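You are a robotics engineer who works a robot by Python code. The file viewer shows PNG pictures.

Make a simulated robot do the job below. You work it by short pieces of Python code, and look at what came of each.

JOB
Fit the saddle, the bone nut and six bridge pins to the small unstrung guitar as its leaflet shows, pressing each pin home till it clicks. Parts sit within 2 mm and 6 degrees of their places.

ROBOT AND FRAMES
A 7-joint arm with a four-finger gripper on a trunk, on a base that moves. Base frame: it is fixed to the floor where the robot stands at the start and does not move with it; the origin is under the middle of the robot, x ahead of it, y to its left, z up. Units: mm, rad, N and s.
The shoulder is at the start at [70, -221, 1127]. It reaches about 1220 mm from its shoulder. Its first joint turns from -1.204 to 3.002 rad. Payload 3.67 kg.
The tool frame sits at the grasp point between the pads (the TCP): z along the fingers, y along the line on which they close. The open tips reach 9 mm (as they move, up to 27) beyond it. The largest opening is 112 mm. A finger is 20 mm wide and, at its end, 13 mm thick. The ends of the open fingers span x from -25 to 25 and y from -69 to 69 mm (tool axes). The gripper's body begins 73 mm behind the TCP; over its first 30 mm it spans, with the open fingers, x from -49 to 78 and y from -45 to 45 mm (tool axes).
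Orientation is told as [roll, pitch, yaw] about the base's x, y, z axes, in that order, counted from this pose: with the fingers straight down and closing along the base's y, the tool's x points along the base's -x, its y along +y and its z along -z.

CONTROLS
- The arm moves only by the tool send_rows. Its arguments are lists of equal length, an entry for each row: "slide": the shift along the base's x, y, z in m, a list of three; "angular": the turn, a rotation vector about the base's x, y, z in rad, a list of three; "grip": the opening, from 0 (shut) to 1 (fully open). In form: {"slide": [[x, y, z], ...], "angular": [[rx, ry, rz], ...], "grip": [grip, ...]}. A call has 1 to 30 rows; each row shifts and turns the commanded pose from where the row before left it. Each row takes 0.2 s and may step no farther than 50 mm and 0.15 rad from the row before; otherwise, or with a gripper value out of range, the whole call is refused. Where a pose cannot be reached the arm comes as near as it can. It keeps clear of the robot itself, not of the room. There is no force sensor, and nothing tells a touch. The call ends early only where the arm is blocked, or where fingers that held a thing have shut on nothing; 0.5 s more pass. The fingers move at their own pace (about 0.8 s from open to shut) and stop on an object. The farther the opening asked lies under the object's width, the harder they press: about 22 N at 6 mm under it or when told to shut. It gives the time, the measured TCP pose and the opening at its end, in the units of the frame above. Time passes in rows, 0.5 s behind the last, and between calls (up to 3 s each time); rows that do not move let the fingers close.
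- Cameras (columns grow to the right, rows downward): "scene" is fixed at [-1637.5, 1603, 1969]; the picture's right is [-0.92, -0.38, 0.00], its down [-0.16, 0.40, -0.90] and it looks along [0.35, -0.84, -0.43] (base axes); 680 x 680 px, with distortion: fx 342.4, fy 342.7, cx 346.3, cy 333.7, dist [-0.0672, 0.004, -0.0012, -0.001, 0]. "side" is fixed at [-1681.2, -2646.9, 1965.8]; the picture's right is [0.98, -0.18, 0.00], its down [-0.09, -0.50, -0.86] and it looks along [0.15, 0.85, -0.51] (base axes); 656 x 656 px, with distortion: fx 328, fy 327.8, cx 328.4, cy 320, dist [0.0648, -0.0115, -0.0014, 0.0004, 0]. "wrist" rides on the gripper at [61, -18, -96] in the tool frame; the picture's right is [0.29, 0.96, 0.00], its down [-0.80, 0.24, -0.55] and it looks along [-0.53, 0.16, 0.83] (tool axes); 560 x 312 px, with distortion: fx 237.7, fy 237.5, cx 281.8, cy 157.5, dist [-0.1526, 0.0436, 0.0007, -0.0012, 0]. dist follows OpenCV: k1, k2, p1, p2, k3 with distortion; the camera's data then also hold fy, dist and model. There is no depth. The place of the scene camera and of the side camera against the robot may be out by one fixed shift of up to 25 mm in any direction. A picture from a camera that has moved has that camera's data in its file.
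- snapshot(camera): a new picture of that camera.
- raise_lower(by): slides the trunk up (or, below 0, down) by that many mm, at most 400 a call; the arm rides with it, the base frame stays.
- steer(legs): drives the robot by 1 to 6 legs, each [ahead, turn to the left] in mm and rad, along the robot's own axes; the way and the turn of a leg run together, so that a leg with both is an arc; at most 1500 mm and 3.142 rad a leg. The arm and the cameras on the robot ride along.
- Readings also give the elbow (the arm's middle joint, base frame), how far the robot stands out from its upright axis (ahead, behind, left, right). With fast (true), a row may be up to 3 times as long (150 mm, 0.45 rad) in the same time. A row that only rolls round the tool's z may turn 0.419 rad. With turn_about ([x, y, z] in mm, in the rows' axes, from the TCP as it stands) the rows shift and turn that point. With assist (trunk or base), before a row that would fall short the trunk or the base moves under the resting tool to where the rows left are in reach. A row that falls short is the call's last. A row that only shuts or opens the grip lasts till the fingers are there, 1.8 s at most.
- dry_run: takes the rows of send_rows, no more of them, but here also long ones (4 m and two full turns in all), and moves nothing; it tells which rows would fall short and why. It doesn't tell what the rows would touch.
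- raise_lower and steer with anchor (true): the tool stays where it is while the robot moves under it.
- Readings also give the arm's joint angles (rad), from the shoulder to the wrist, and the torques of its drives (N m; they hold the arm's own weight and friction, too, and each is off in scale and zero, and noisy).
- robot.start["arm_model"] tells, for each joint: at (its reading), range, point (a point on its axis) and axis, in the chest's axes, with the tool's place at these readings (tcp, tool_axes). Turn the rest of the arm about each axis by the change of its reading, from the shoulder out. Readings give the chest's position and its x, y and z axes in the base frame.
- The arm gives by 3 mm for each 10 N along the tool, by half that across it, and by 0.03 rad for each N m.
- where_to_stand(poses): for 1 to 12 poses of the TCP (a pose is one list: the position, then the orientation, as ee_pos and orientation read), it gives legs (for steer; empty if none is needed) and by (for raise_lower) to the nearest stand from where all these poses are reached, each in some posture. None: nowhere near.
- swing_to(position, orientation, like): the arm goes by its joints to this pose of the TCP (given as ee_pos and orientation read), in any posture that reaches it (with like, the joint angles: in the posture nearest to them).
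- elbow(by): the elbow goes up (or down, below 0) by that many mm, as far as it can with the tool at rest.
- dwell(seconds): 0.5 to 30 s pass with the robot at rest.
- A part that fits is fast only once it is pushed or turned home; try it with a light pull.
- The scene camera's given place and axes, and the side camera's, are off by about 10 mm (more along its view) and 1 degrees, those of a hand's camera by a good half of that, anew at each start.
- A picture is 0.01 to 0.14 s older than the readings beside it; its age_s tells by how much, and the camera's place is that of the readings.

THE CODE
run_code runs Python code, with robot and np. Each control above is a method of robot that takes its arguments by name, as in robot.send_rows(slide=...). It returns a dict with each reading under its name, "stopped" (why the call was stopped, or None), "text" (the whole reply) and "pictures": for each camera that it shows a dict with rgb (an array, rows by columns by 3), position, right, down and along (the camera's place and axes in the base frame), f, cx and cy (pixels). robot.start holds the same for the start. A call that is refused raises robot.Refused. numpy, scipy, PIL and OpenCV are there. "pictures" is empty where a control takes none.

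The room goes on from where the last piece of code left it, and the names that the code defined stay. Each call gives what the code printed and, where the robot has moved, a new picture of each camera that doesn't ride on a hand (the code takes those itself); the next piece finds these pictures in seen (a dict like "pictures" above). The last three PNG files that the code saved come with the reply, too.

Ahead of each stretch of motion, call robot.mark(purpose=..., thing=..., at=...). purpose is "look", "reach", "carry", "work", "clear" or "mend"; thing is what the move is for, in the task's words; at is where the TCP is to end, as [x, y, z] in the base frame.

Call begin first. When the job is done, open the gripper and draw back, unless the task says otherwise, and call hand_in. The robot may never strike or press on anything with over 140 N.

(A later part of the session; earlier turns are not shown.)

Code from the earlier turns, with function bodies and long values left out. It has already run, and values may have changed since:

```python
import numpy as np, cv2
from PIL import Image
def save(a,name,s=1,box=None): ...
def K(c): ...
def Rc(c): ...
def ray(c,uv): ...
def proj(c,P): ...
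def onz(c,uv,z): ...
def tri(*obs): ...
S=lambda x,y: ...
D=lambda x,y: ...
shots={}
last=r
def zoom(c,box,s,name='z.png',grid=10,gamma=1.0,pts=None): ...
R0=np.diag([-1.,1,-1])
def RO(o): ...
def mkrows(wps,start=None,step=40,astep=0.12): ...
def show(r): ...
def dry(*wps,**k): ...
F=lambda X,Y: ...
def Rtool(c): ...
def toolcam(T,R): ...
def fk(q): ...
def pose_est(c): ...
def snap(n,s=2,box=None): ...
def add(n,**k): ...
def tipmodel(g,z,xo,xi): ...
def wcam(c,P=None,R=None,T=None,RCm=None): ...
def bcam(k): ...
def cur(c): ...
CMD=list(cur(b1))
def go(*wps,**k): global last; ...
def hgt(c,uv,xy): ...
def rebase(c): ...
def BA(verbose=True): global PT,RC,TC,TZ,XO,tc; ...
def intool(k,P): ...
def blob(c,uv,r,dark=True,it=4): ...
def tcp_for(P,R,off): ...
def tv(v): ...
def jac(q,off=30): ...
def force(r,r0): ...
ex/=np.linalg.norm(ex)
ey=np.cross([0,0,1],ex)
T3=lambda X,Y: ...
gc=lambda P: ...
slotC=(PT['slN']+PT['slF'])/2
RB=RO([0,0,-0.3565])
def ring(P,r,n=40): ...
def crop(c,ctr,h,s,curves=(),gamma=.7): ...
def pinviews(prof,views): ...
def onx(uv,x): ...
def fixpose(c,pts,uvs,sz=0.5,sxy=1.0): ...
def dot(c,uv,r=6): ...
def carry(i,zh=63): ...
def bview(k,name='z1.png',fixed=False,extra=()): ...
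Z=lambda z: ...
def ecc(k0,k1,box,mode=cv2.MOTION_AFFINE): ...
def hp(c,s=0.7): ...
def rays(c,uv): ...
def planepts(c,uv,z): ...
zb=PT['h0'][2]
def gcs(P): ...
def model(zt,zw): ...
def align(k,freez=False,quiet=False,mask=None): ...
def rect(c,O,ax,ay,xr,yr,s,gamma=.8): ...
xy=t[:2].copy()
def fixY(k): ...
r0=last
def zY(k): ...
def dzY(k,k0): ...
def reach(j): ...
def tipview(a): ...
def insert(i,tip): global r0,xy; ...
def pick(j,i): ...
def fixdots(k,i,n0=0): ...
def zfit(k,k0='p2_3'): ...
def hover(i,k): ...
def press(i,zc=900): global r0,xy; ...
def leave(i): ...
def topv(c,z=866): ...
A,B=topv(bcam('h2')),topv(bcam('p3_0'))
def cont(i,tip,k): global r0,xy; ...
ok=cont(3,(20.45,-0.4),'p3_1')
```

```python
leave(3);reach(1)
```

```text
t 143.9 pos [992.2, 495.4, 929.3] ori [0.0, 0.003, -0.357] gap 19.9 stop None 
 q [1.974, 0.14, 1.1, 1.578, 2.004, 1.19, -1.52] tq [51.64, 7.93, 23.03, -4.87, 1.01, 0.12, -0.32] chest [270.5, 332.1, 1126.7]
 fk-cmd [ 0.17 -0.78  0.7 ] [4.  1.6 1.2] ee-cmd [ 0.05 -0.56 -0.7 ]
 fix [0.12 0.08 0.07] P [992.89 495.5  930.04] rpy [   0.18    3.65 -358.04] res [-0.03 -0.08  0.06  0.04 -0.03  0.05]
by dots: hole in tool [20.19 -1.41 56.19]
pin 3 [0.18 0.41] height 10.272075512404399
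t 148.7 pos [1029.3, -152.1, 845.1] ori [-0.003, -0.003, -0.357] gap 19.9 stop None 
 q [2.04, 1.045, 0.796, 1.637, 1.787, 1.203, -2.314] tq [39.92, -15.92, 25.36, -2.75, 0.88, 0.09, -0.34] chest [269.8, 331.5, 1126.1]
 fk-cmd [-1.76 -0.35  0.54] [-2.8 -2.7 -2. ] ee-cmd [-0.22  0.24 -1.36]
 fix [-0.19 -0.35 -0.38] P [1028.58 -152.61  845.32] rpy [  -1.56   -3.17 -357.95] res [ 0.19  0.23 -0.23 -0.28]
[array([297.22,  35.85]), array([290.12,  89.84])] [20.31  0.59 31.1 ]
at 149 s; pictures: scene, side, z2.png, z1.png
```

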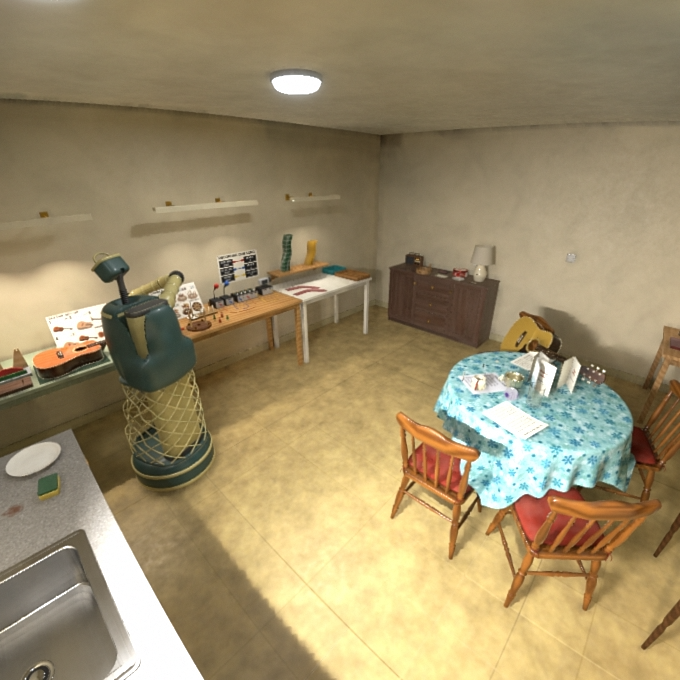

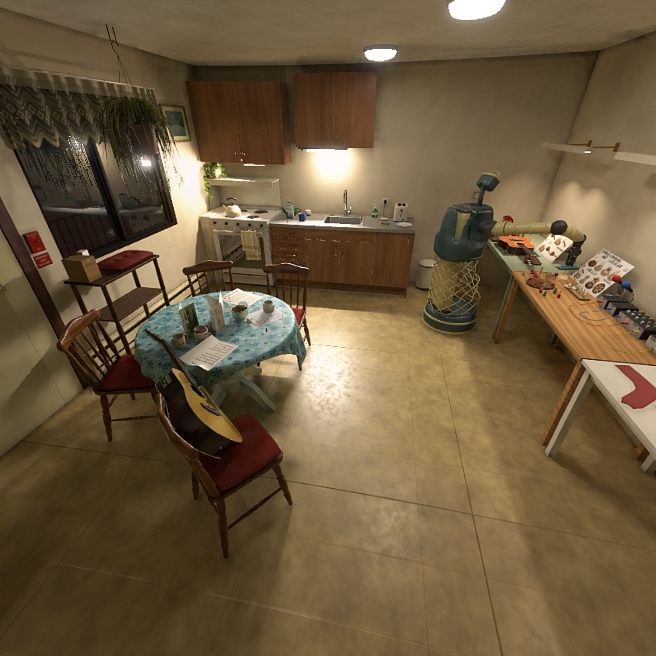

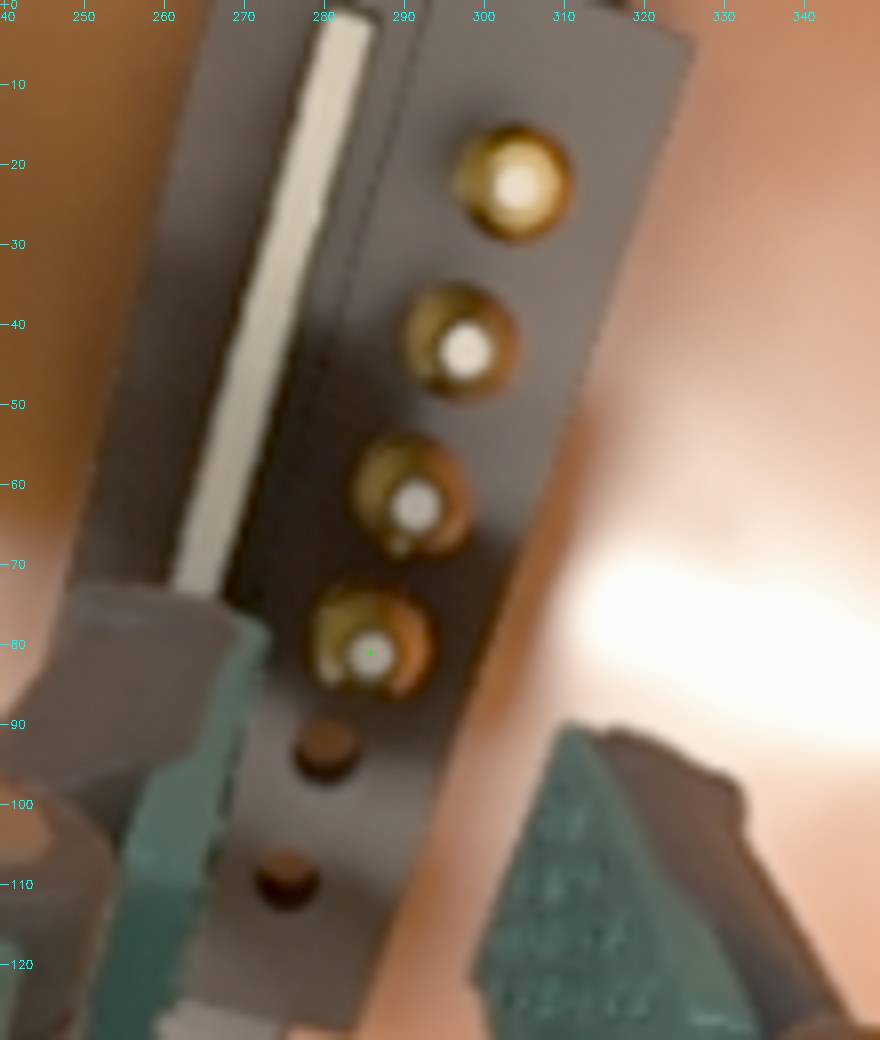

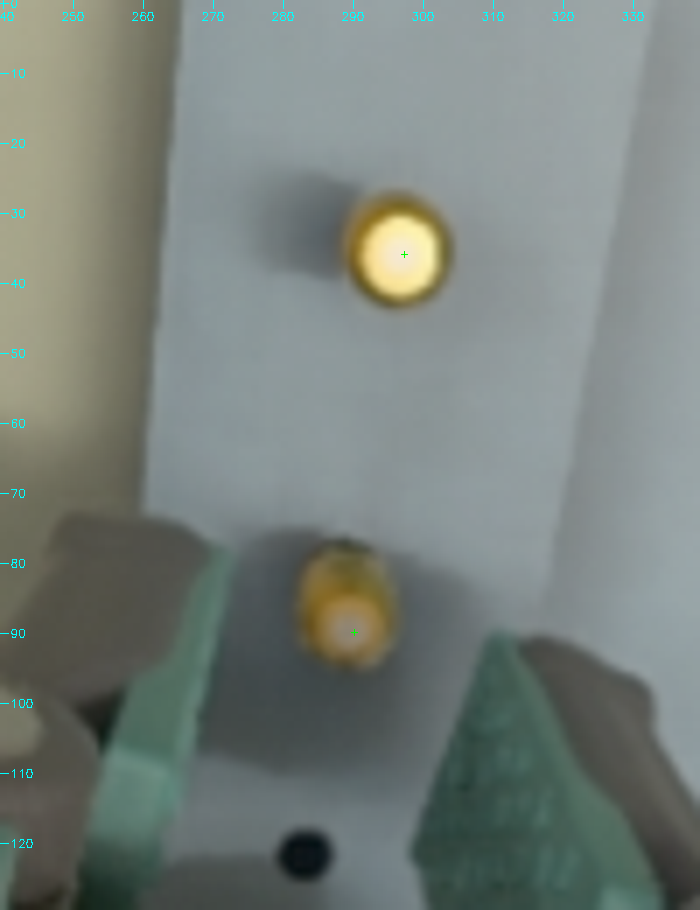

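```python
pick(1,4)
```

```text
t 149.9 pos [1028.6, -152.1, 834.9] ori [-0.001, -0.003, -0.357] gap 8.1 stop None 
 q [2.026, 1.042, 0.794, 1.634, 1.784, 1.187, -2.314] tq [41.22, -16.76, 23.96, -2.83, 0.76, 0.03, -0.61] chest [270.0, 331.4, 1126.1]
 fk-cmd [-1.06  0.23  1.63] [ 1.5 -1.1  0.1] ee-cmd [-0.64  0.3  -0.62]
dot [288.67  96.1 ]
t 155.0 pos [1004.8, 490.1, 931.1] ori [-0.003, 0.002, -0.355] gap 8.1 stop None 
 q [1.977, 0.138, 1.087, 1.555, 2.014, 1.192, -1.548] tq [53.32, 7.67, 22.88, -4.7, 0.82, 0.0, -0.44] chest [269.8, 332.5, 1128.1]
 fk-cmd [-0.04  0.78  0.45] [-3.   1.5 -0.2] ee-cmd [0.95 0.81 0.17]
 fix [-0.06  0.92 -0.21] P [1004.01  491.17  931.02] rpy [  -2.78    1.35 -356.03] res [-0.01  0.08 -0.17  0.17  0.22 -0.27]
by dots: hole in tool [20.42 -1.05 57.12]
dot [289.25  95.47] [20.    0.02 21.3 ]
at 155 s; pictures: scene, side, z1.png
```

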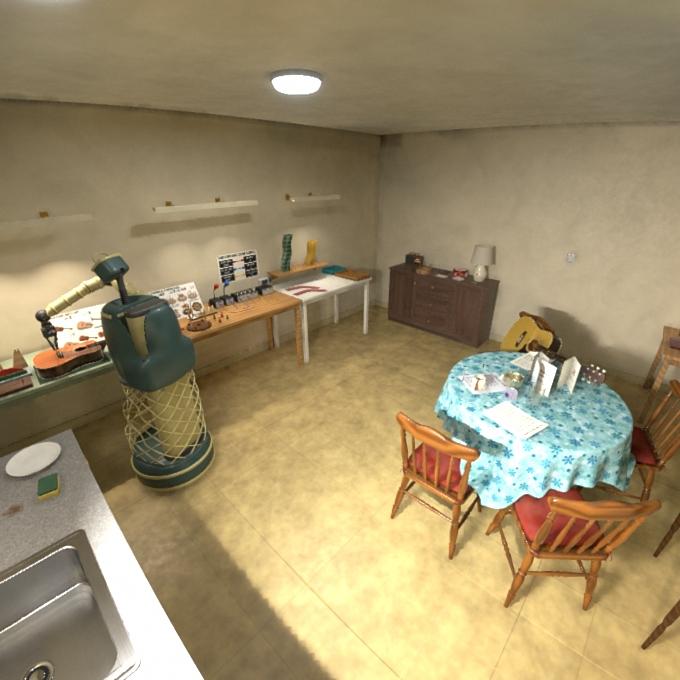

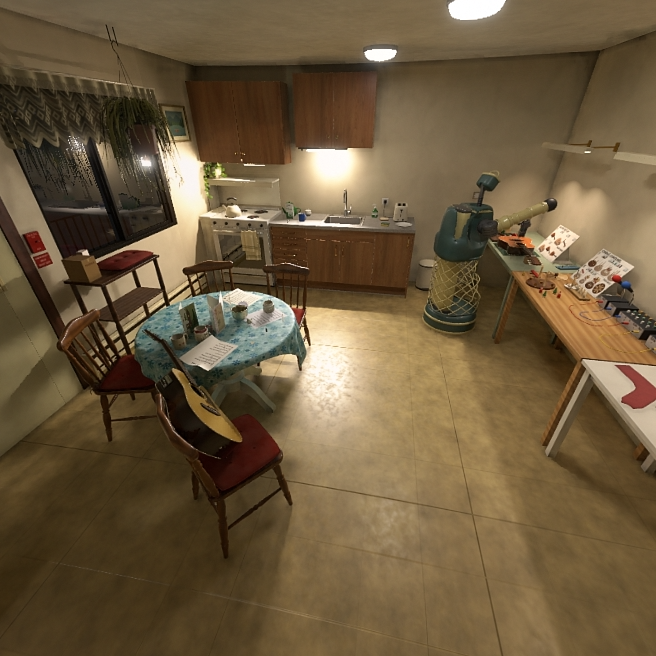

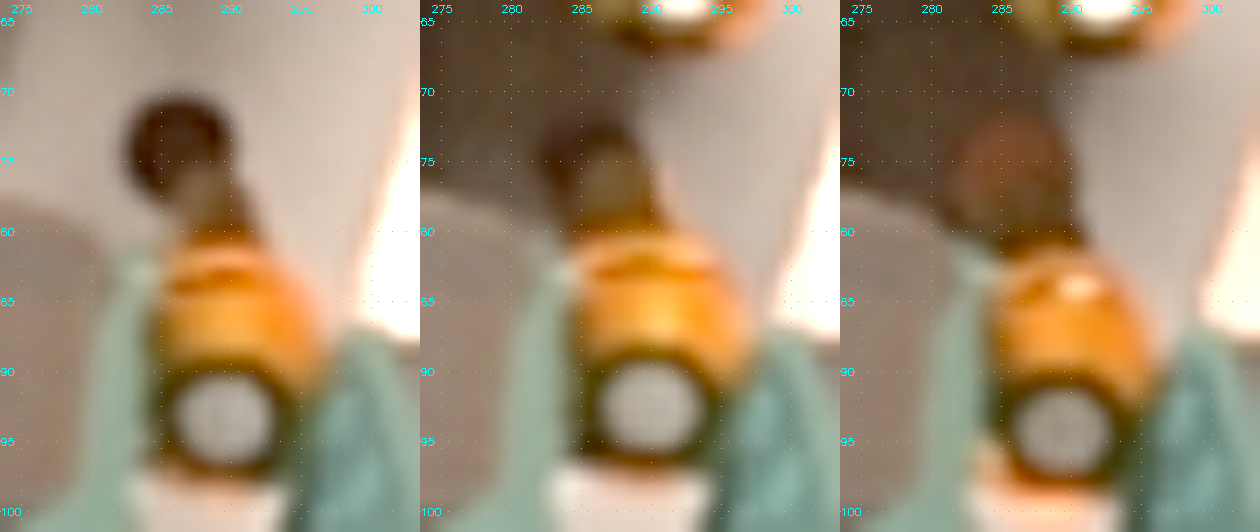

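```python
ok=insert(4,(20.45,-0.65));print(ok)
d=dot(shots['p4_2'],(289.4,94.4),4)-dot(shots['p4_0'],(289.4,94.4),4);print(d)
if intool('p4_2',PT['h4'])[2]<40.5 and np.linalg.norm(d)<0.8: press(4)
```

```text
t 156.7 pos [1004.7, 488.7, 911.8] ori [-0.003, 0.004, -0.356] gap 8.1 stop None 
 q [1.957, 0.136, 1.077, 1.557, 1.998, 1.175, -1.541] tq [50.03, 7.22, 20.78, -5.46, 0.85, -0.13, -0.44] chest [269.7, 332.3, 1128.1]
 fk-cmd [-0.45 -1.6   2.11] [-0.2  1.9 -1.9] ee-cmd [ 0.79 -2.16  0.87]
 fix [-0.62  1.11 -0.21] P [1003.87  490.24  912.03] rpy [  -3.29    3.15 -356.96] res [-0.03  0.03 -0.15  0.14  0.22 -0.2 ]
by dots: hole in tool [20.57 -0.18 38.17]
dot [289.42  94.51] [20.52 -0.06 21.3 ]
F [-0.41 -0.36  4.78]
False
[-0.07  0.16]
t 158.6 pos [1002.6, 491.3, 923.7] ori [-0.001, 0.004, -0.356] gap 0.0 stop None 
 q [1.967, 0.138, 1.086, 1.557, 2.005, 1.185, -1.545] tq [53.16, 7.54, 22.58, -7.48, 0.69, 0.23, -0.36] chest [270.1, 332.6, 1128.0]
 fk-cmd [-0.12 -1.31  0.95] [1.5 0.1 1. ] ee-cmd [-0.66 -0.56  0.77]
t 160.2 pos [1002.9, 491.2, 910.7] ori [0.001, 0.011, -0.356] gap 0.0 stop None 
 q [1.946, 0.136, 1.08, 1.553, 1.997, 1.173, -1.545] tq [37.83, 3.21, 11.68, -2.45, 0.56, 0.23, -0.43] chest [269.8, 331.8, 1128.6]
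 fk-cmd [-0.05 -1.1   7.79] [5.2 9.2 0.2] ee-cmd [-0.36 -0.66 10.7 ]
 fix [-0.18 -0.13 -0.35] P [1003.06  491.18  908.73] rpy [   0.31   11.47 -356.16] res [-0.12  0.14 -0.15  0.03  0.28 -0.2 ]
by dots: hole in tool [19.19 -0.9  35.02]
PRESS F [-0.14  0.03 24.36]
p4_3 zfit [-1.76  1.47  0.75 -2.21  0.14 14.51] z 909.48 rms 0.49 4565
at 160 s; pictures: scene, side, z1.png, z2.png
```

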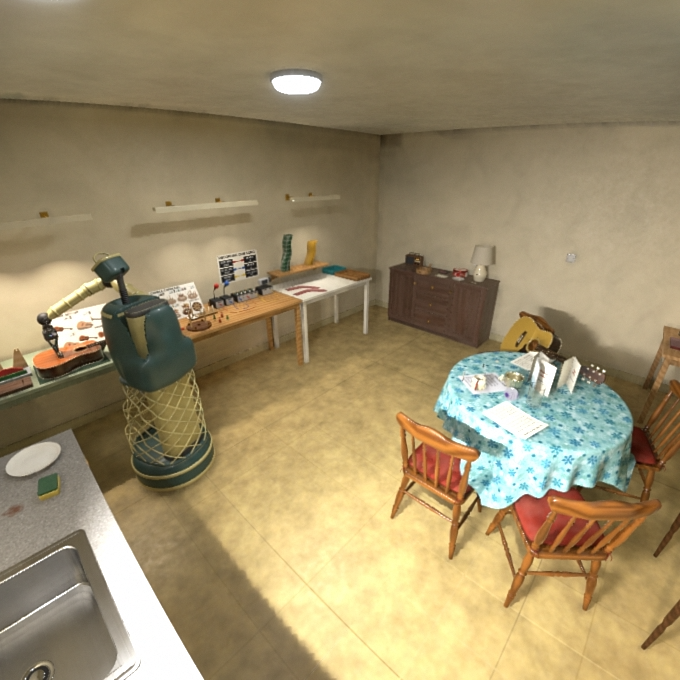

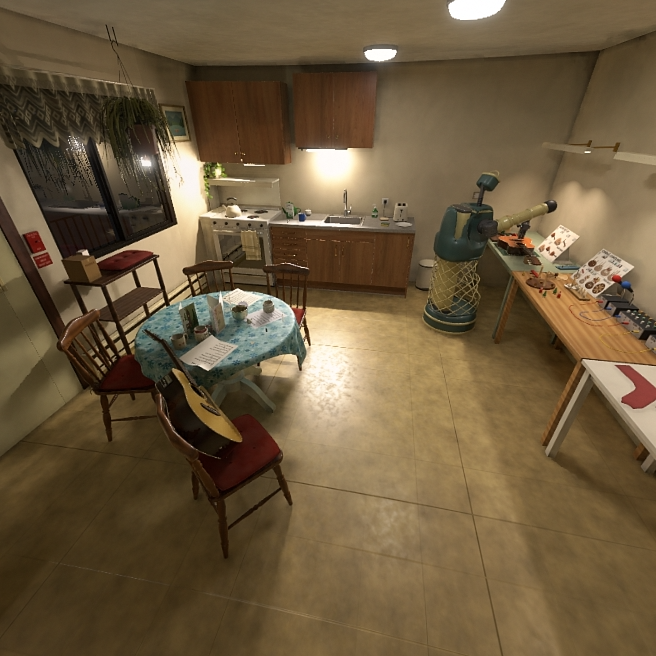

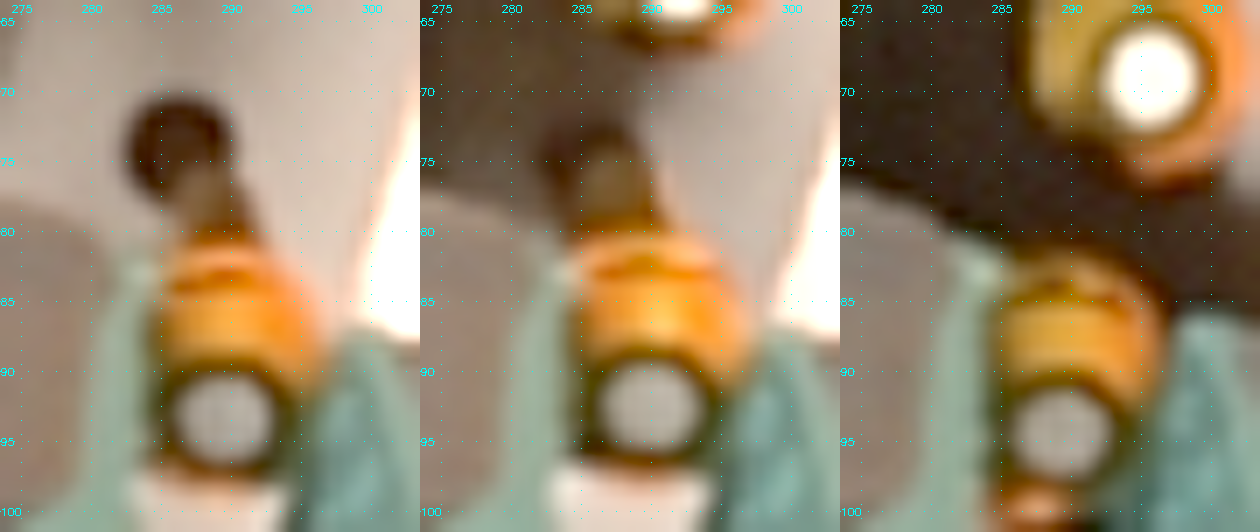

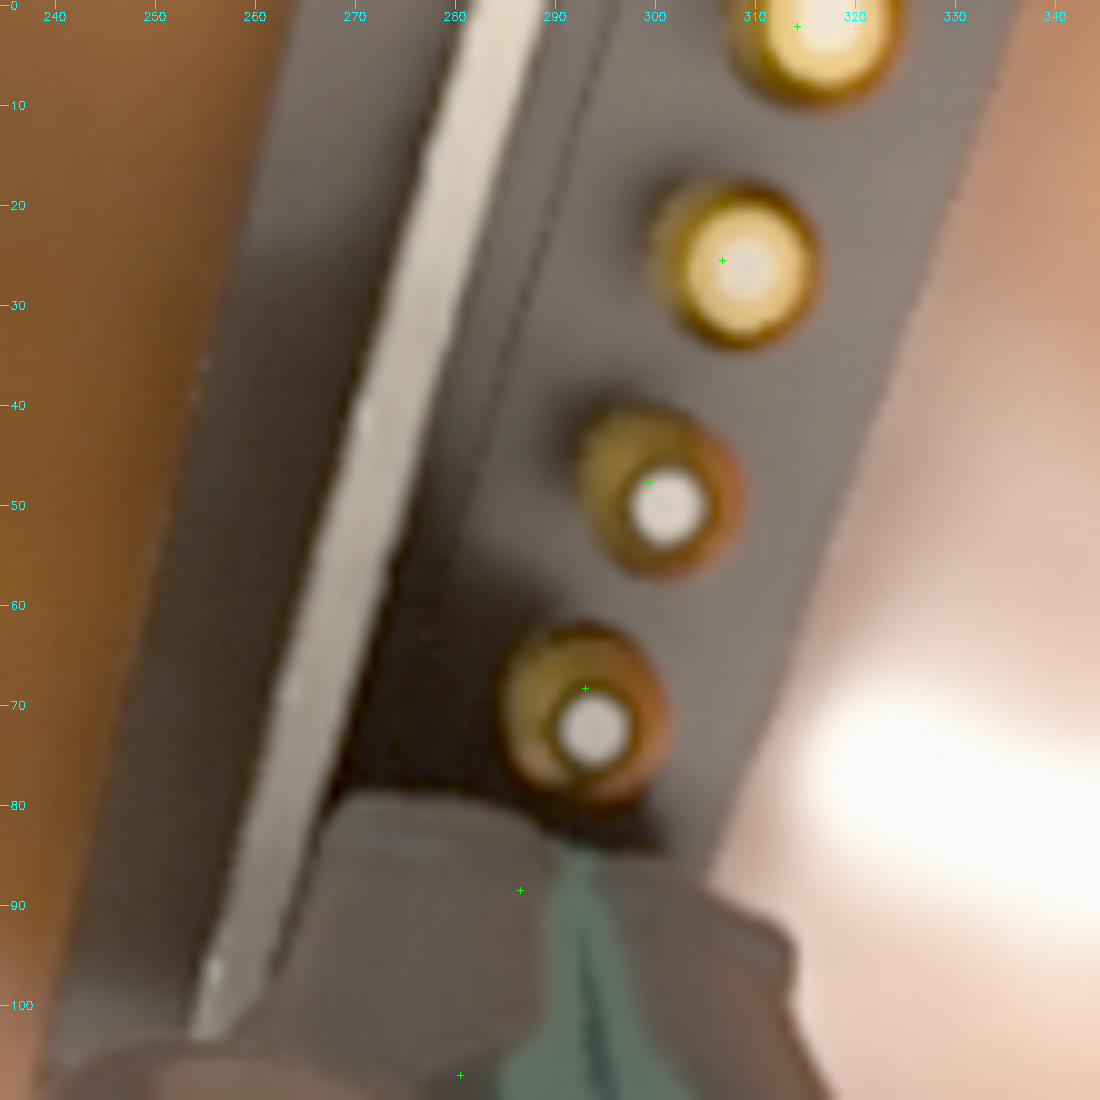

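```python
leave(4);reach(0)
```

```text
t 161.5 pos [1003.5, 490.4, 930.9] ori [-0.002, -0.003, -0.356] gap 20.3 stop None 
 q [1.974, 0.141, 1.094, 1.56, 2.002, 1.194, -1.539] tq [53.13, 6.87, 23.45, -6.09, 0.97, 0.03, -0.65] chest [270.6, 332.6, 1128.7]
 fk-cmd [-0.27 -1.37  1.84] [-0.3 -6.3 -1.1] ee-cmd [ 0.24 -1.46  0.9 ]
 fix [ 0.21  0.17 -0.25] P [1003.15  490.98  931.02] rpy [  -0.92   -3.69 -356.36] res [-0.12  0.17 -0.12 -0.    0.25 -0.18]
by dots: hole in tool [19.96 -0.69 57.02]
pin 4 [ 0.11 -0.1 ] height 9.090860034540015
t 166.1 pos [1002.5, -148.2, 846.3] ori [0.002, 0.003, -0.356] gap 20.3 stop None 
 q [2.077, 1.084, 0.771, 1.709, 1.768, 1.206, -2.283] tq [37.57, -18.73, 25.04, -1.34, 0.98, -0.07, -0.35] chest [270.0, 330.7, 1127.9]
 fk-cmd [-0.59 -0.84  1.09] [ 3.2  1.5 -0.5] ee-cmd [ 0.53 -0.99 -0.18]
 fix [ 0.43 -0.03  0.03] P [1002.48 -147.88  846.23] rpy [   2.69    2.77 -356.33] res [-0.    0.02]
[array([290.16,  86.68])] [21.62  0.37 32.1 ]
at 166 s; pictures: scene, side, z2.png, z1.png
```

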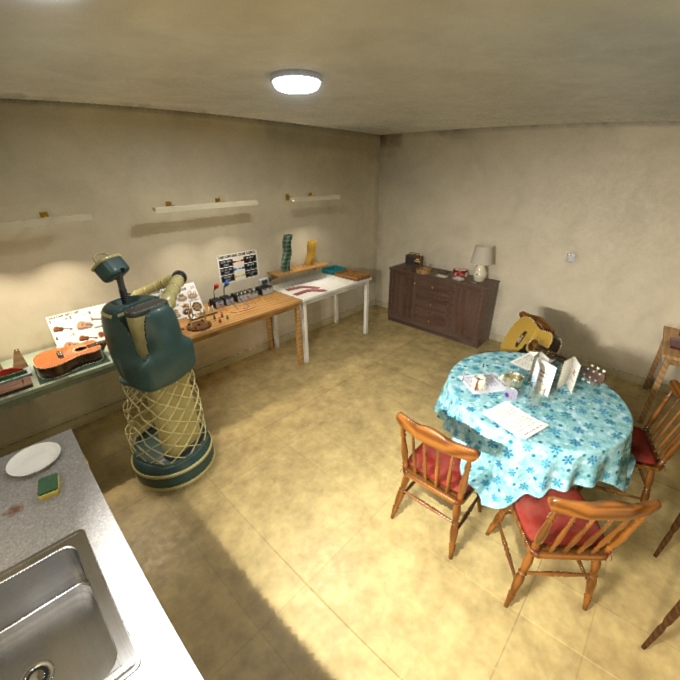

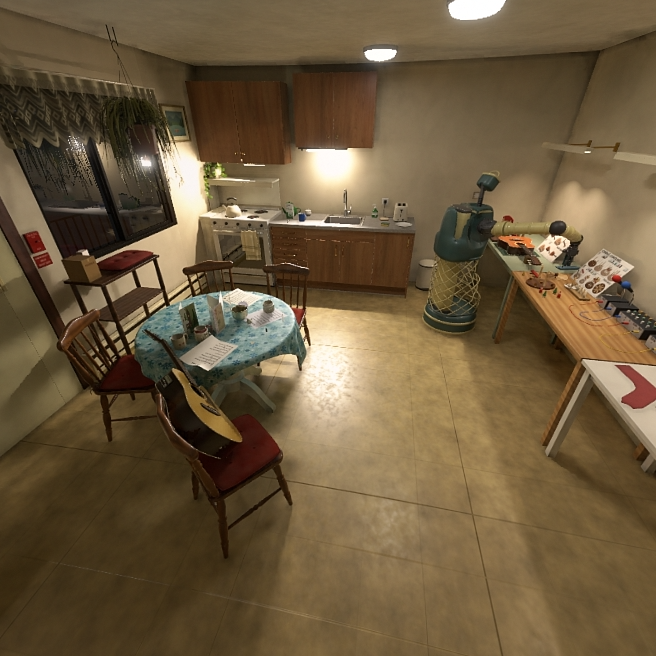

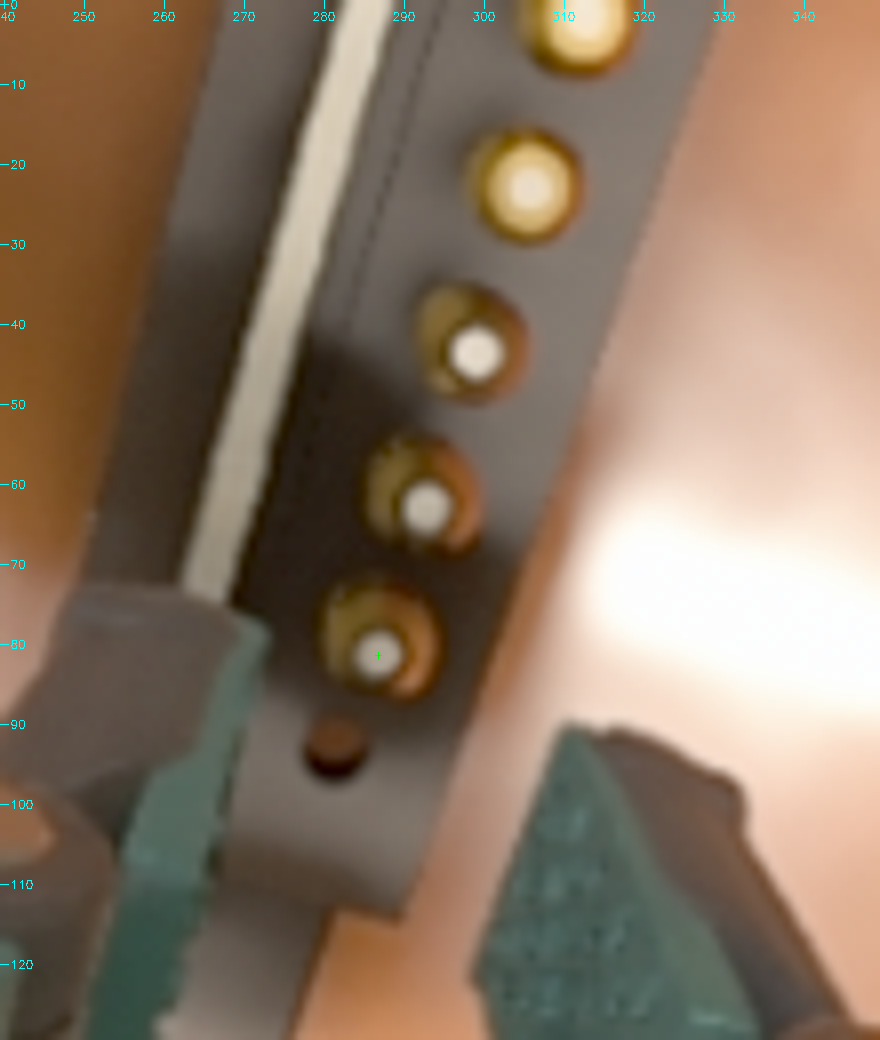

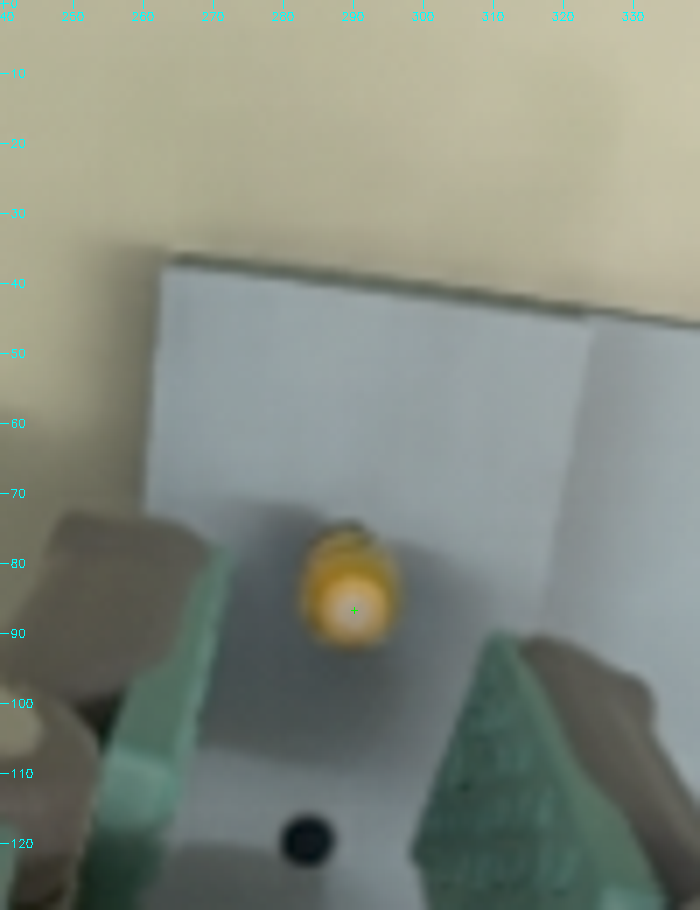

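```python
pick(0,5)
```

```text
t 167.3 pos [1002.7, -147.7, 836.3] ori [0.002, 0.003, -0.356] gap 7.9 stop None 
 q [2.061, 1.08, 0.768, 1.707, 1.763, 1.189, -2.281] tq [37.82, -18.66, 24.51, -3.24, 0.94, 0.15, -0.26] chest [270.0, 330.8, 1127.9]
 fk-cmd [-0.93  0.29  0.89] [0.1 0.6 0.1] ee-cmd [ 0.58 -0.28  0.88]
dot [289.59  93.76]
t 172.2 pos [1014.6, 484.9, 931.7] ori [0.001, 0.003, -0.357] gap 7.9 stop None 
 q [1.974, 0.141, 1.082, 1.534, 2.021, 1.194, -1.571] tq [53.65, 8.02, 22.3, -6.73, 0.81, 0.01, -0.12] chest [269.9, 332.9, 1126.5]
 fk-cmd [-0.35  0.25  1.03] [ 0.1  2.3 -2.1] ee-cmd [-0.11 -0.31  0.78]
 fix [-0.28  0.78 -0.08] P [1014.3   486.31  931.09] rpy [  -0.18    2.83 -357.88] res [-0.31  0.12  0.2  -0.26  0.14  0.12]
by dots: hole in tool [20.06 -0.31 57.23]
dot [289.78  93.92] [20.87  0.02 21.3 ]
at 172 s; pictures: scene, side, z1.png
```

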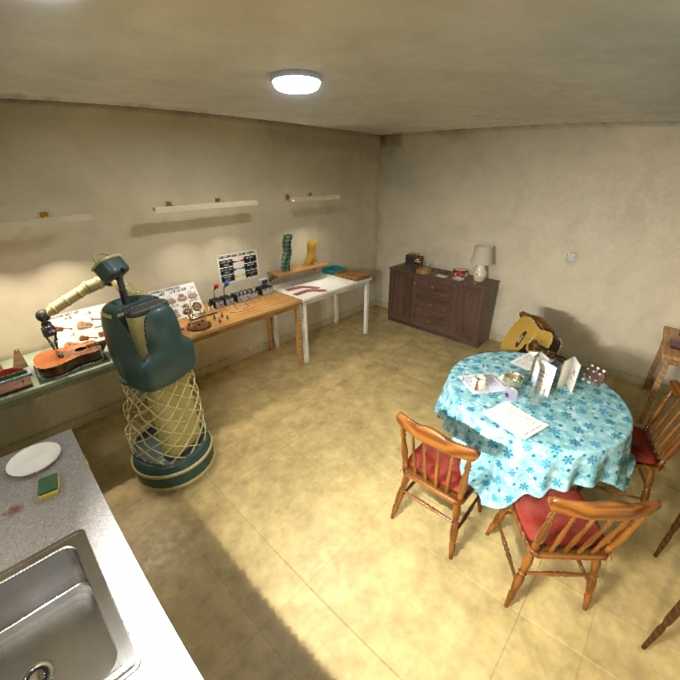

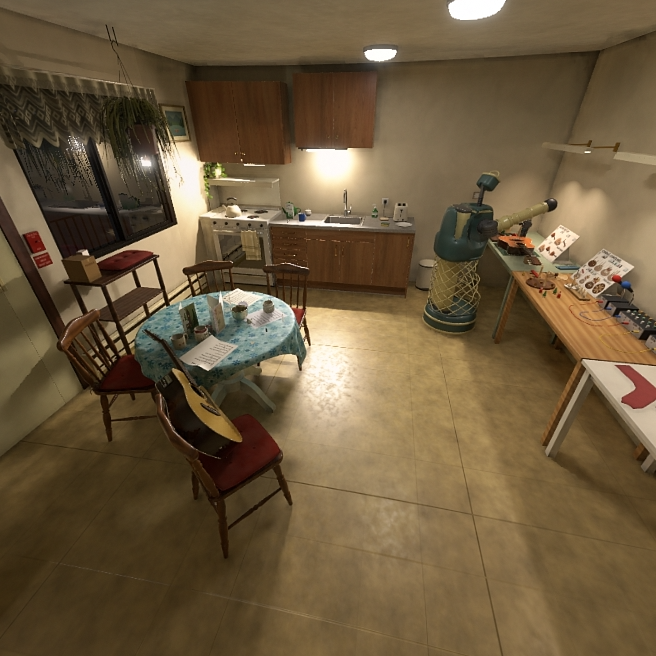

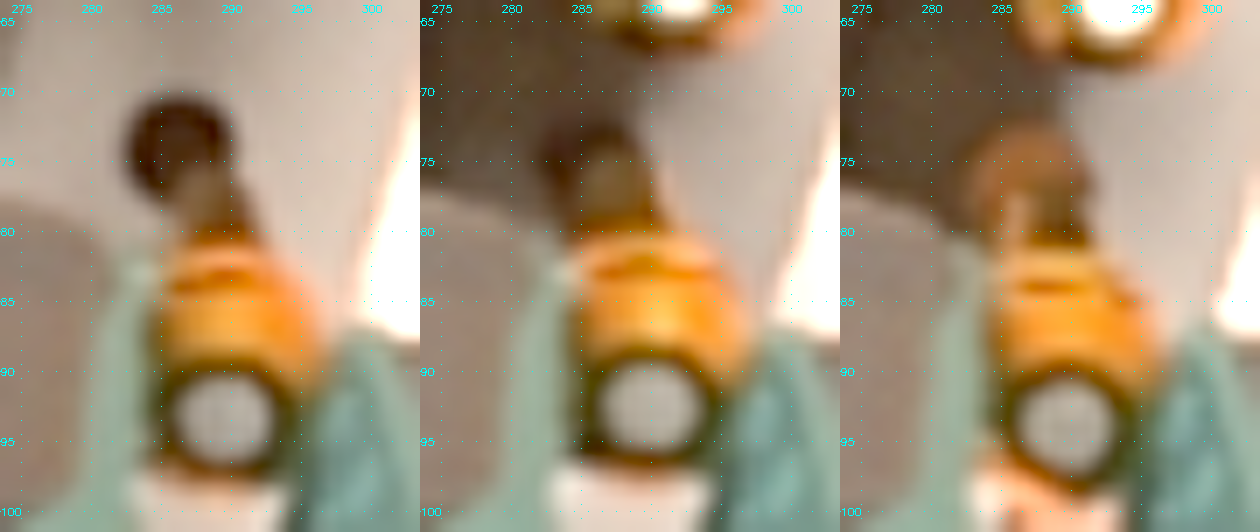

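```python
ok=insert(5,(20.72,-0.35));print(ok)
d=dot(shots['p5_2'],(289.6,93.8),4)-dot(shots['p5_0'],(289.6,93.8),4);print(d)
if intool('p5_2',PT['h5'])[2]<40.5 and np.linalg.norm(d)<0.8: press(5)
```

```text
t 173.8 pos [1014.4, 484.3, 912.1] ori [0.001, 0.004, -0.357] gap 7.9 stop None 
 q [1.953, 0.14, 1.072, 1.536, 2.004, 1.175, -1.566] tq [50.45, 6.42, 19.23, -4.99, 0.77, 0.02, -0.23] chest [269.7, 332.8, 1126.5]
 fk-cmd [-0.2  -1.82  1.95] [ 1.4  1.5 -0.6] ee-cmd [-0.34 -1.88  1.17]
 fix [ 0.03  0.76 -0.11] P [1014.77  485.25  912.62] rpy [   1.      4.2  -357.53] res [-0.25  0.16  0.15 -0.28  0.14  0.12]
by dots: hole in tool [20.88  0.47 38.78]
dot [289.6   93.92] [20.84 -0.07 21.3 ]
F [-0.03  0.09  6.16]
True
[-0.19 -0.01]
t 175.9 pos [1012.8, 486.2, 922.9] ori [0.001, 0.004, -0.348] gap 0.0 stop None 
 q [1.963, 0.141, 1.08, 1.538, 2.011, 1.185, -1.574] tq [51.73, 7.97, 22.69, -7.05, 0.91, -0.03, -0.29] chest [269.9, 332.8, 1126.5]
 fk-cmd [-1.21 -1.74 -0.08] [1.5 0.9 8.5] ee-cmd [-1.33 -1.44 -0.03]
t 177.5 pos [1014.8, 485.6, 909.3] ori [0.003, 0.013, -0.347] gap 0.0 stop None 
 q [1.943, 0.14, 1.077, 1.532, 2.002, 1.175, -1.576] tq [36.98, 3.86, 12.21, -1.53, 0.89, -0.15, -0.42] chest [269.0, 331.4, 1128.0]
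 fk-cmd [ 0.21 -1.42  9.07] [6.4 7.2 8.6] ee-cmd [ 0.67 -2.04  9.3 ]
 fix [-0.44  0.41 -0.07] P [1013.91  486.49  908.93] rpy [   3.48   12.57 -348.16] res [-0.35  0.11  0.22 -0.33  0.17  0.21]
by dots: hole in tool [19.37 -0.28 35.26]
PRESS F [ 0.07 -0.49 23.56]
p5_3 zfit [ 0.09  0.08  0.74 -1.83 -2.35 -1.62] z 909.68 rms 0.53 3815
at 178 s; pictures: scene, side, z1.png, z2.png
```

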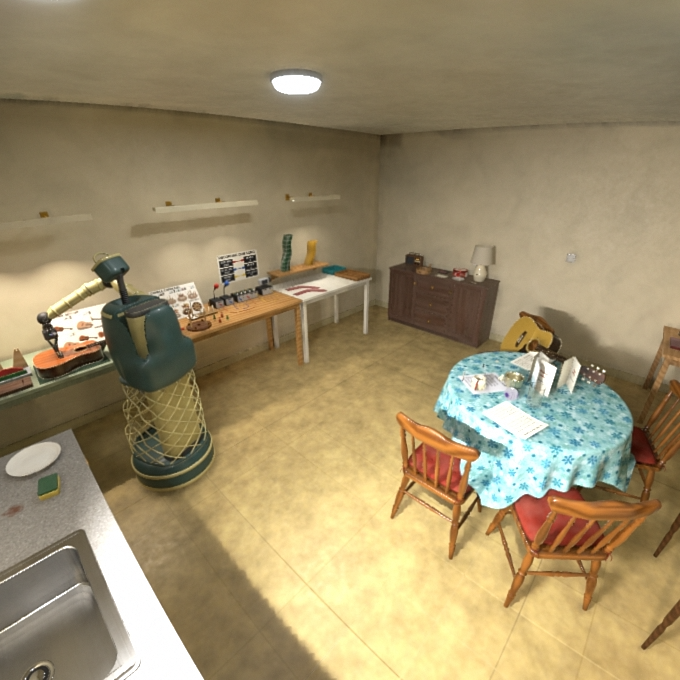

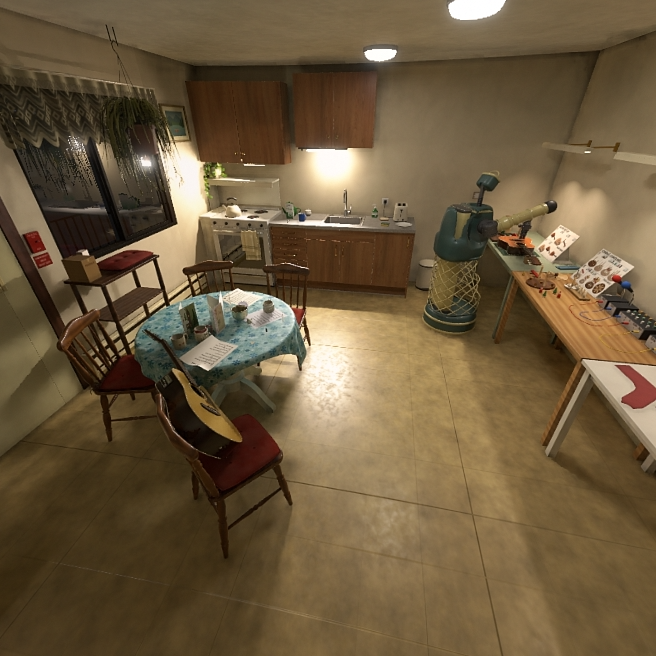

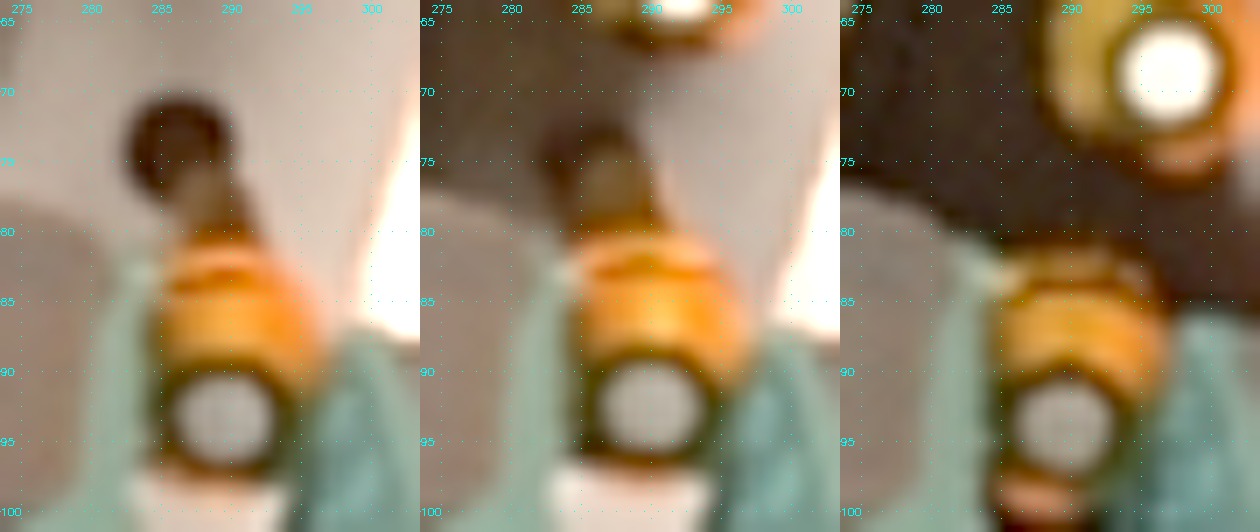

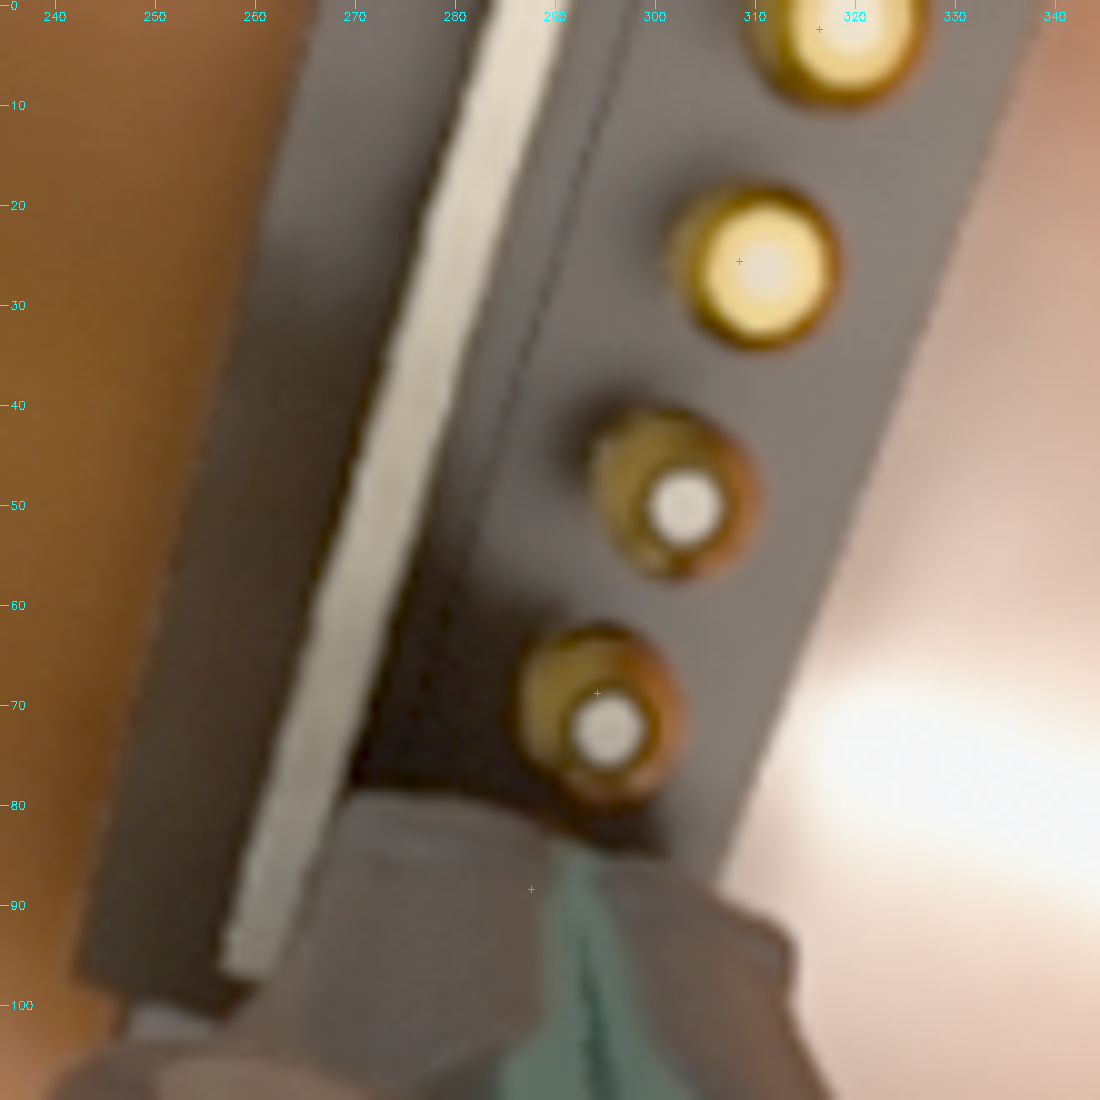

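```python
tv1=np.r_[(slotC+ex*28-ey*85)[:2],950]
print(proj(wcam(shots['p5_3'],tv1,RB.as_matrix()@R0),[PT['h%d'%n]+[0,0,9.3] for n in range(6)]))
robot.mark(purpose='clear',thing='guitar',at=[880,270,1030])
go((Z(914),None,0,7),(Z(932),None,0.3,9),(tv1,RB,1,30))
c=snap('fin1',2.5)
fixdots('fin1',6);B=bcam('fin1')
for n in range(6):
    H=PT['h%d'%n]+ey*.15;uv=dot(c,proj(B,H+[0,0,9.3])[0],3.6);print(n,hgt(B,uv,H)-H,hgt(wcam(c),uv,H)[2]-H[2])
q=proj(B,PT['h2'])[0].astype(int)
zoom(c,(q[0]-70,max(0,q[1]-55),q[0]+50,q[1]+65),9,'z1.png',gamma=0.7,pts=proj(B,[PT['slN']+ex+[0,0,6.5],PT['slF']-ex+[0,0,6.5],PT['brL'],PT['brR']]))
```

```text
[[434.75  70.18]
 [426.47  85.01]
 [418.31  99.09]
 [410.81 112.39]
 [403.05 125.55]
 [395.71 137.81]]
t 179.6 pos [960.5, 398.3, 949.4] ori [0.0, -0.001, -0.353] gap 111.5 stop None 
 q [2.059, 0.319, 1.058, 1.791, 1.983, 1.164, -1.515] tq [48.88, 5.08, 23.68, -6.22, 0.96, 0.1, -0.33] chest [270.0, 330.9, 1126.7]
 fk-cmd [-0.74 -1.71  0.49] [ 0.7 -0.4  1.5] ee-cmd [ 0.79 -2.24 -0.6 ]
 fix [ 0.11 -0.2  -0.74] P [959.53 398.58 949.15] rpy [   0.53   -0.12 -353.87] res [-0.11  0.02 -0.09  0.15 -0.16  0.17  0.22 -0.06 -0.02  0.47  0.16 -0.84]
0 [-0.04  0.01  9.41] 10.409674755139122
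1 [-0.13  0.06  9.3 ] 10.278025883867258
2 [-0.15  0.09  9.32] 10.268911028514708
3 [ 0.11 -0.08  9.16] 10.079854786039618
4 [-0.19  0.17  8.9 ] 9.784962659286862
5 [ 0.42 -0.45 10.06] 10.919482244338155
at 180 s; pictures: scene, side, fin1.png, z1.png
```

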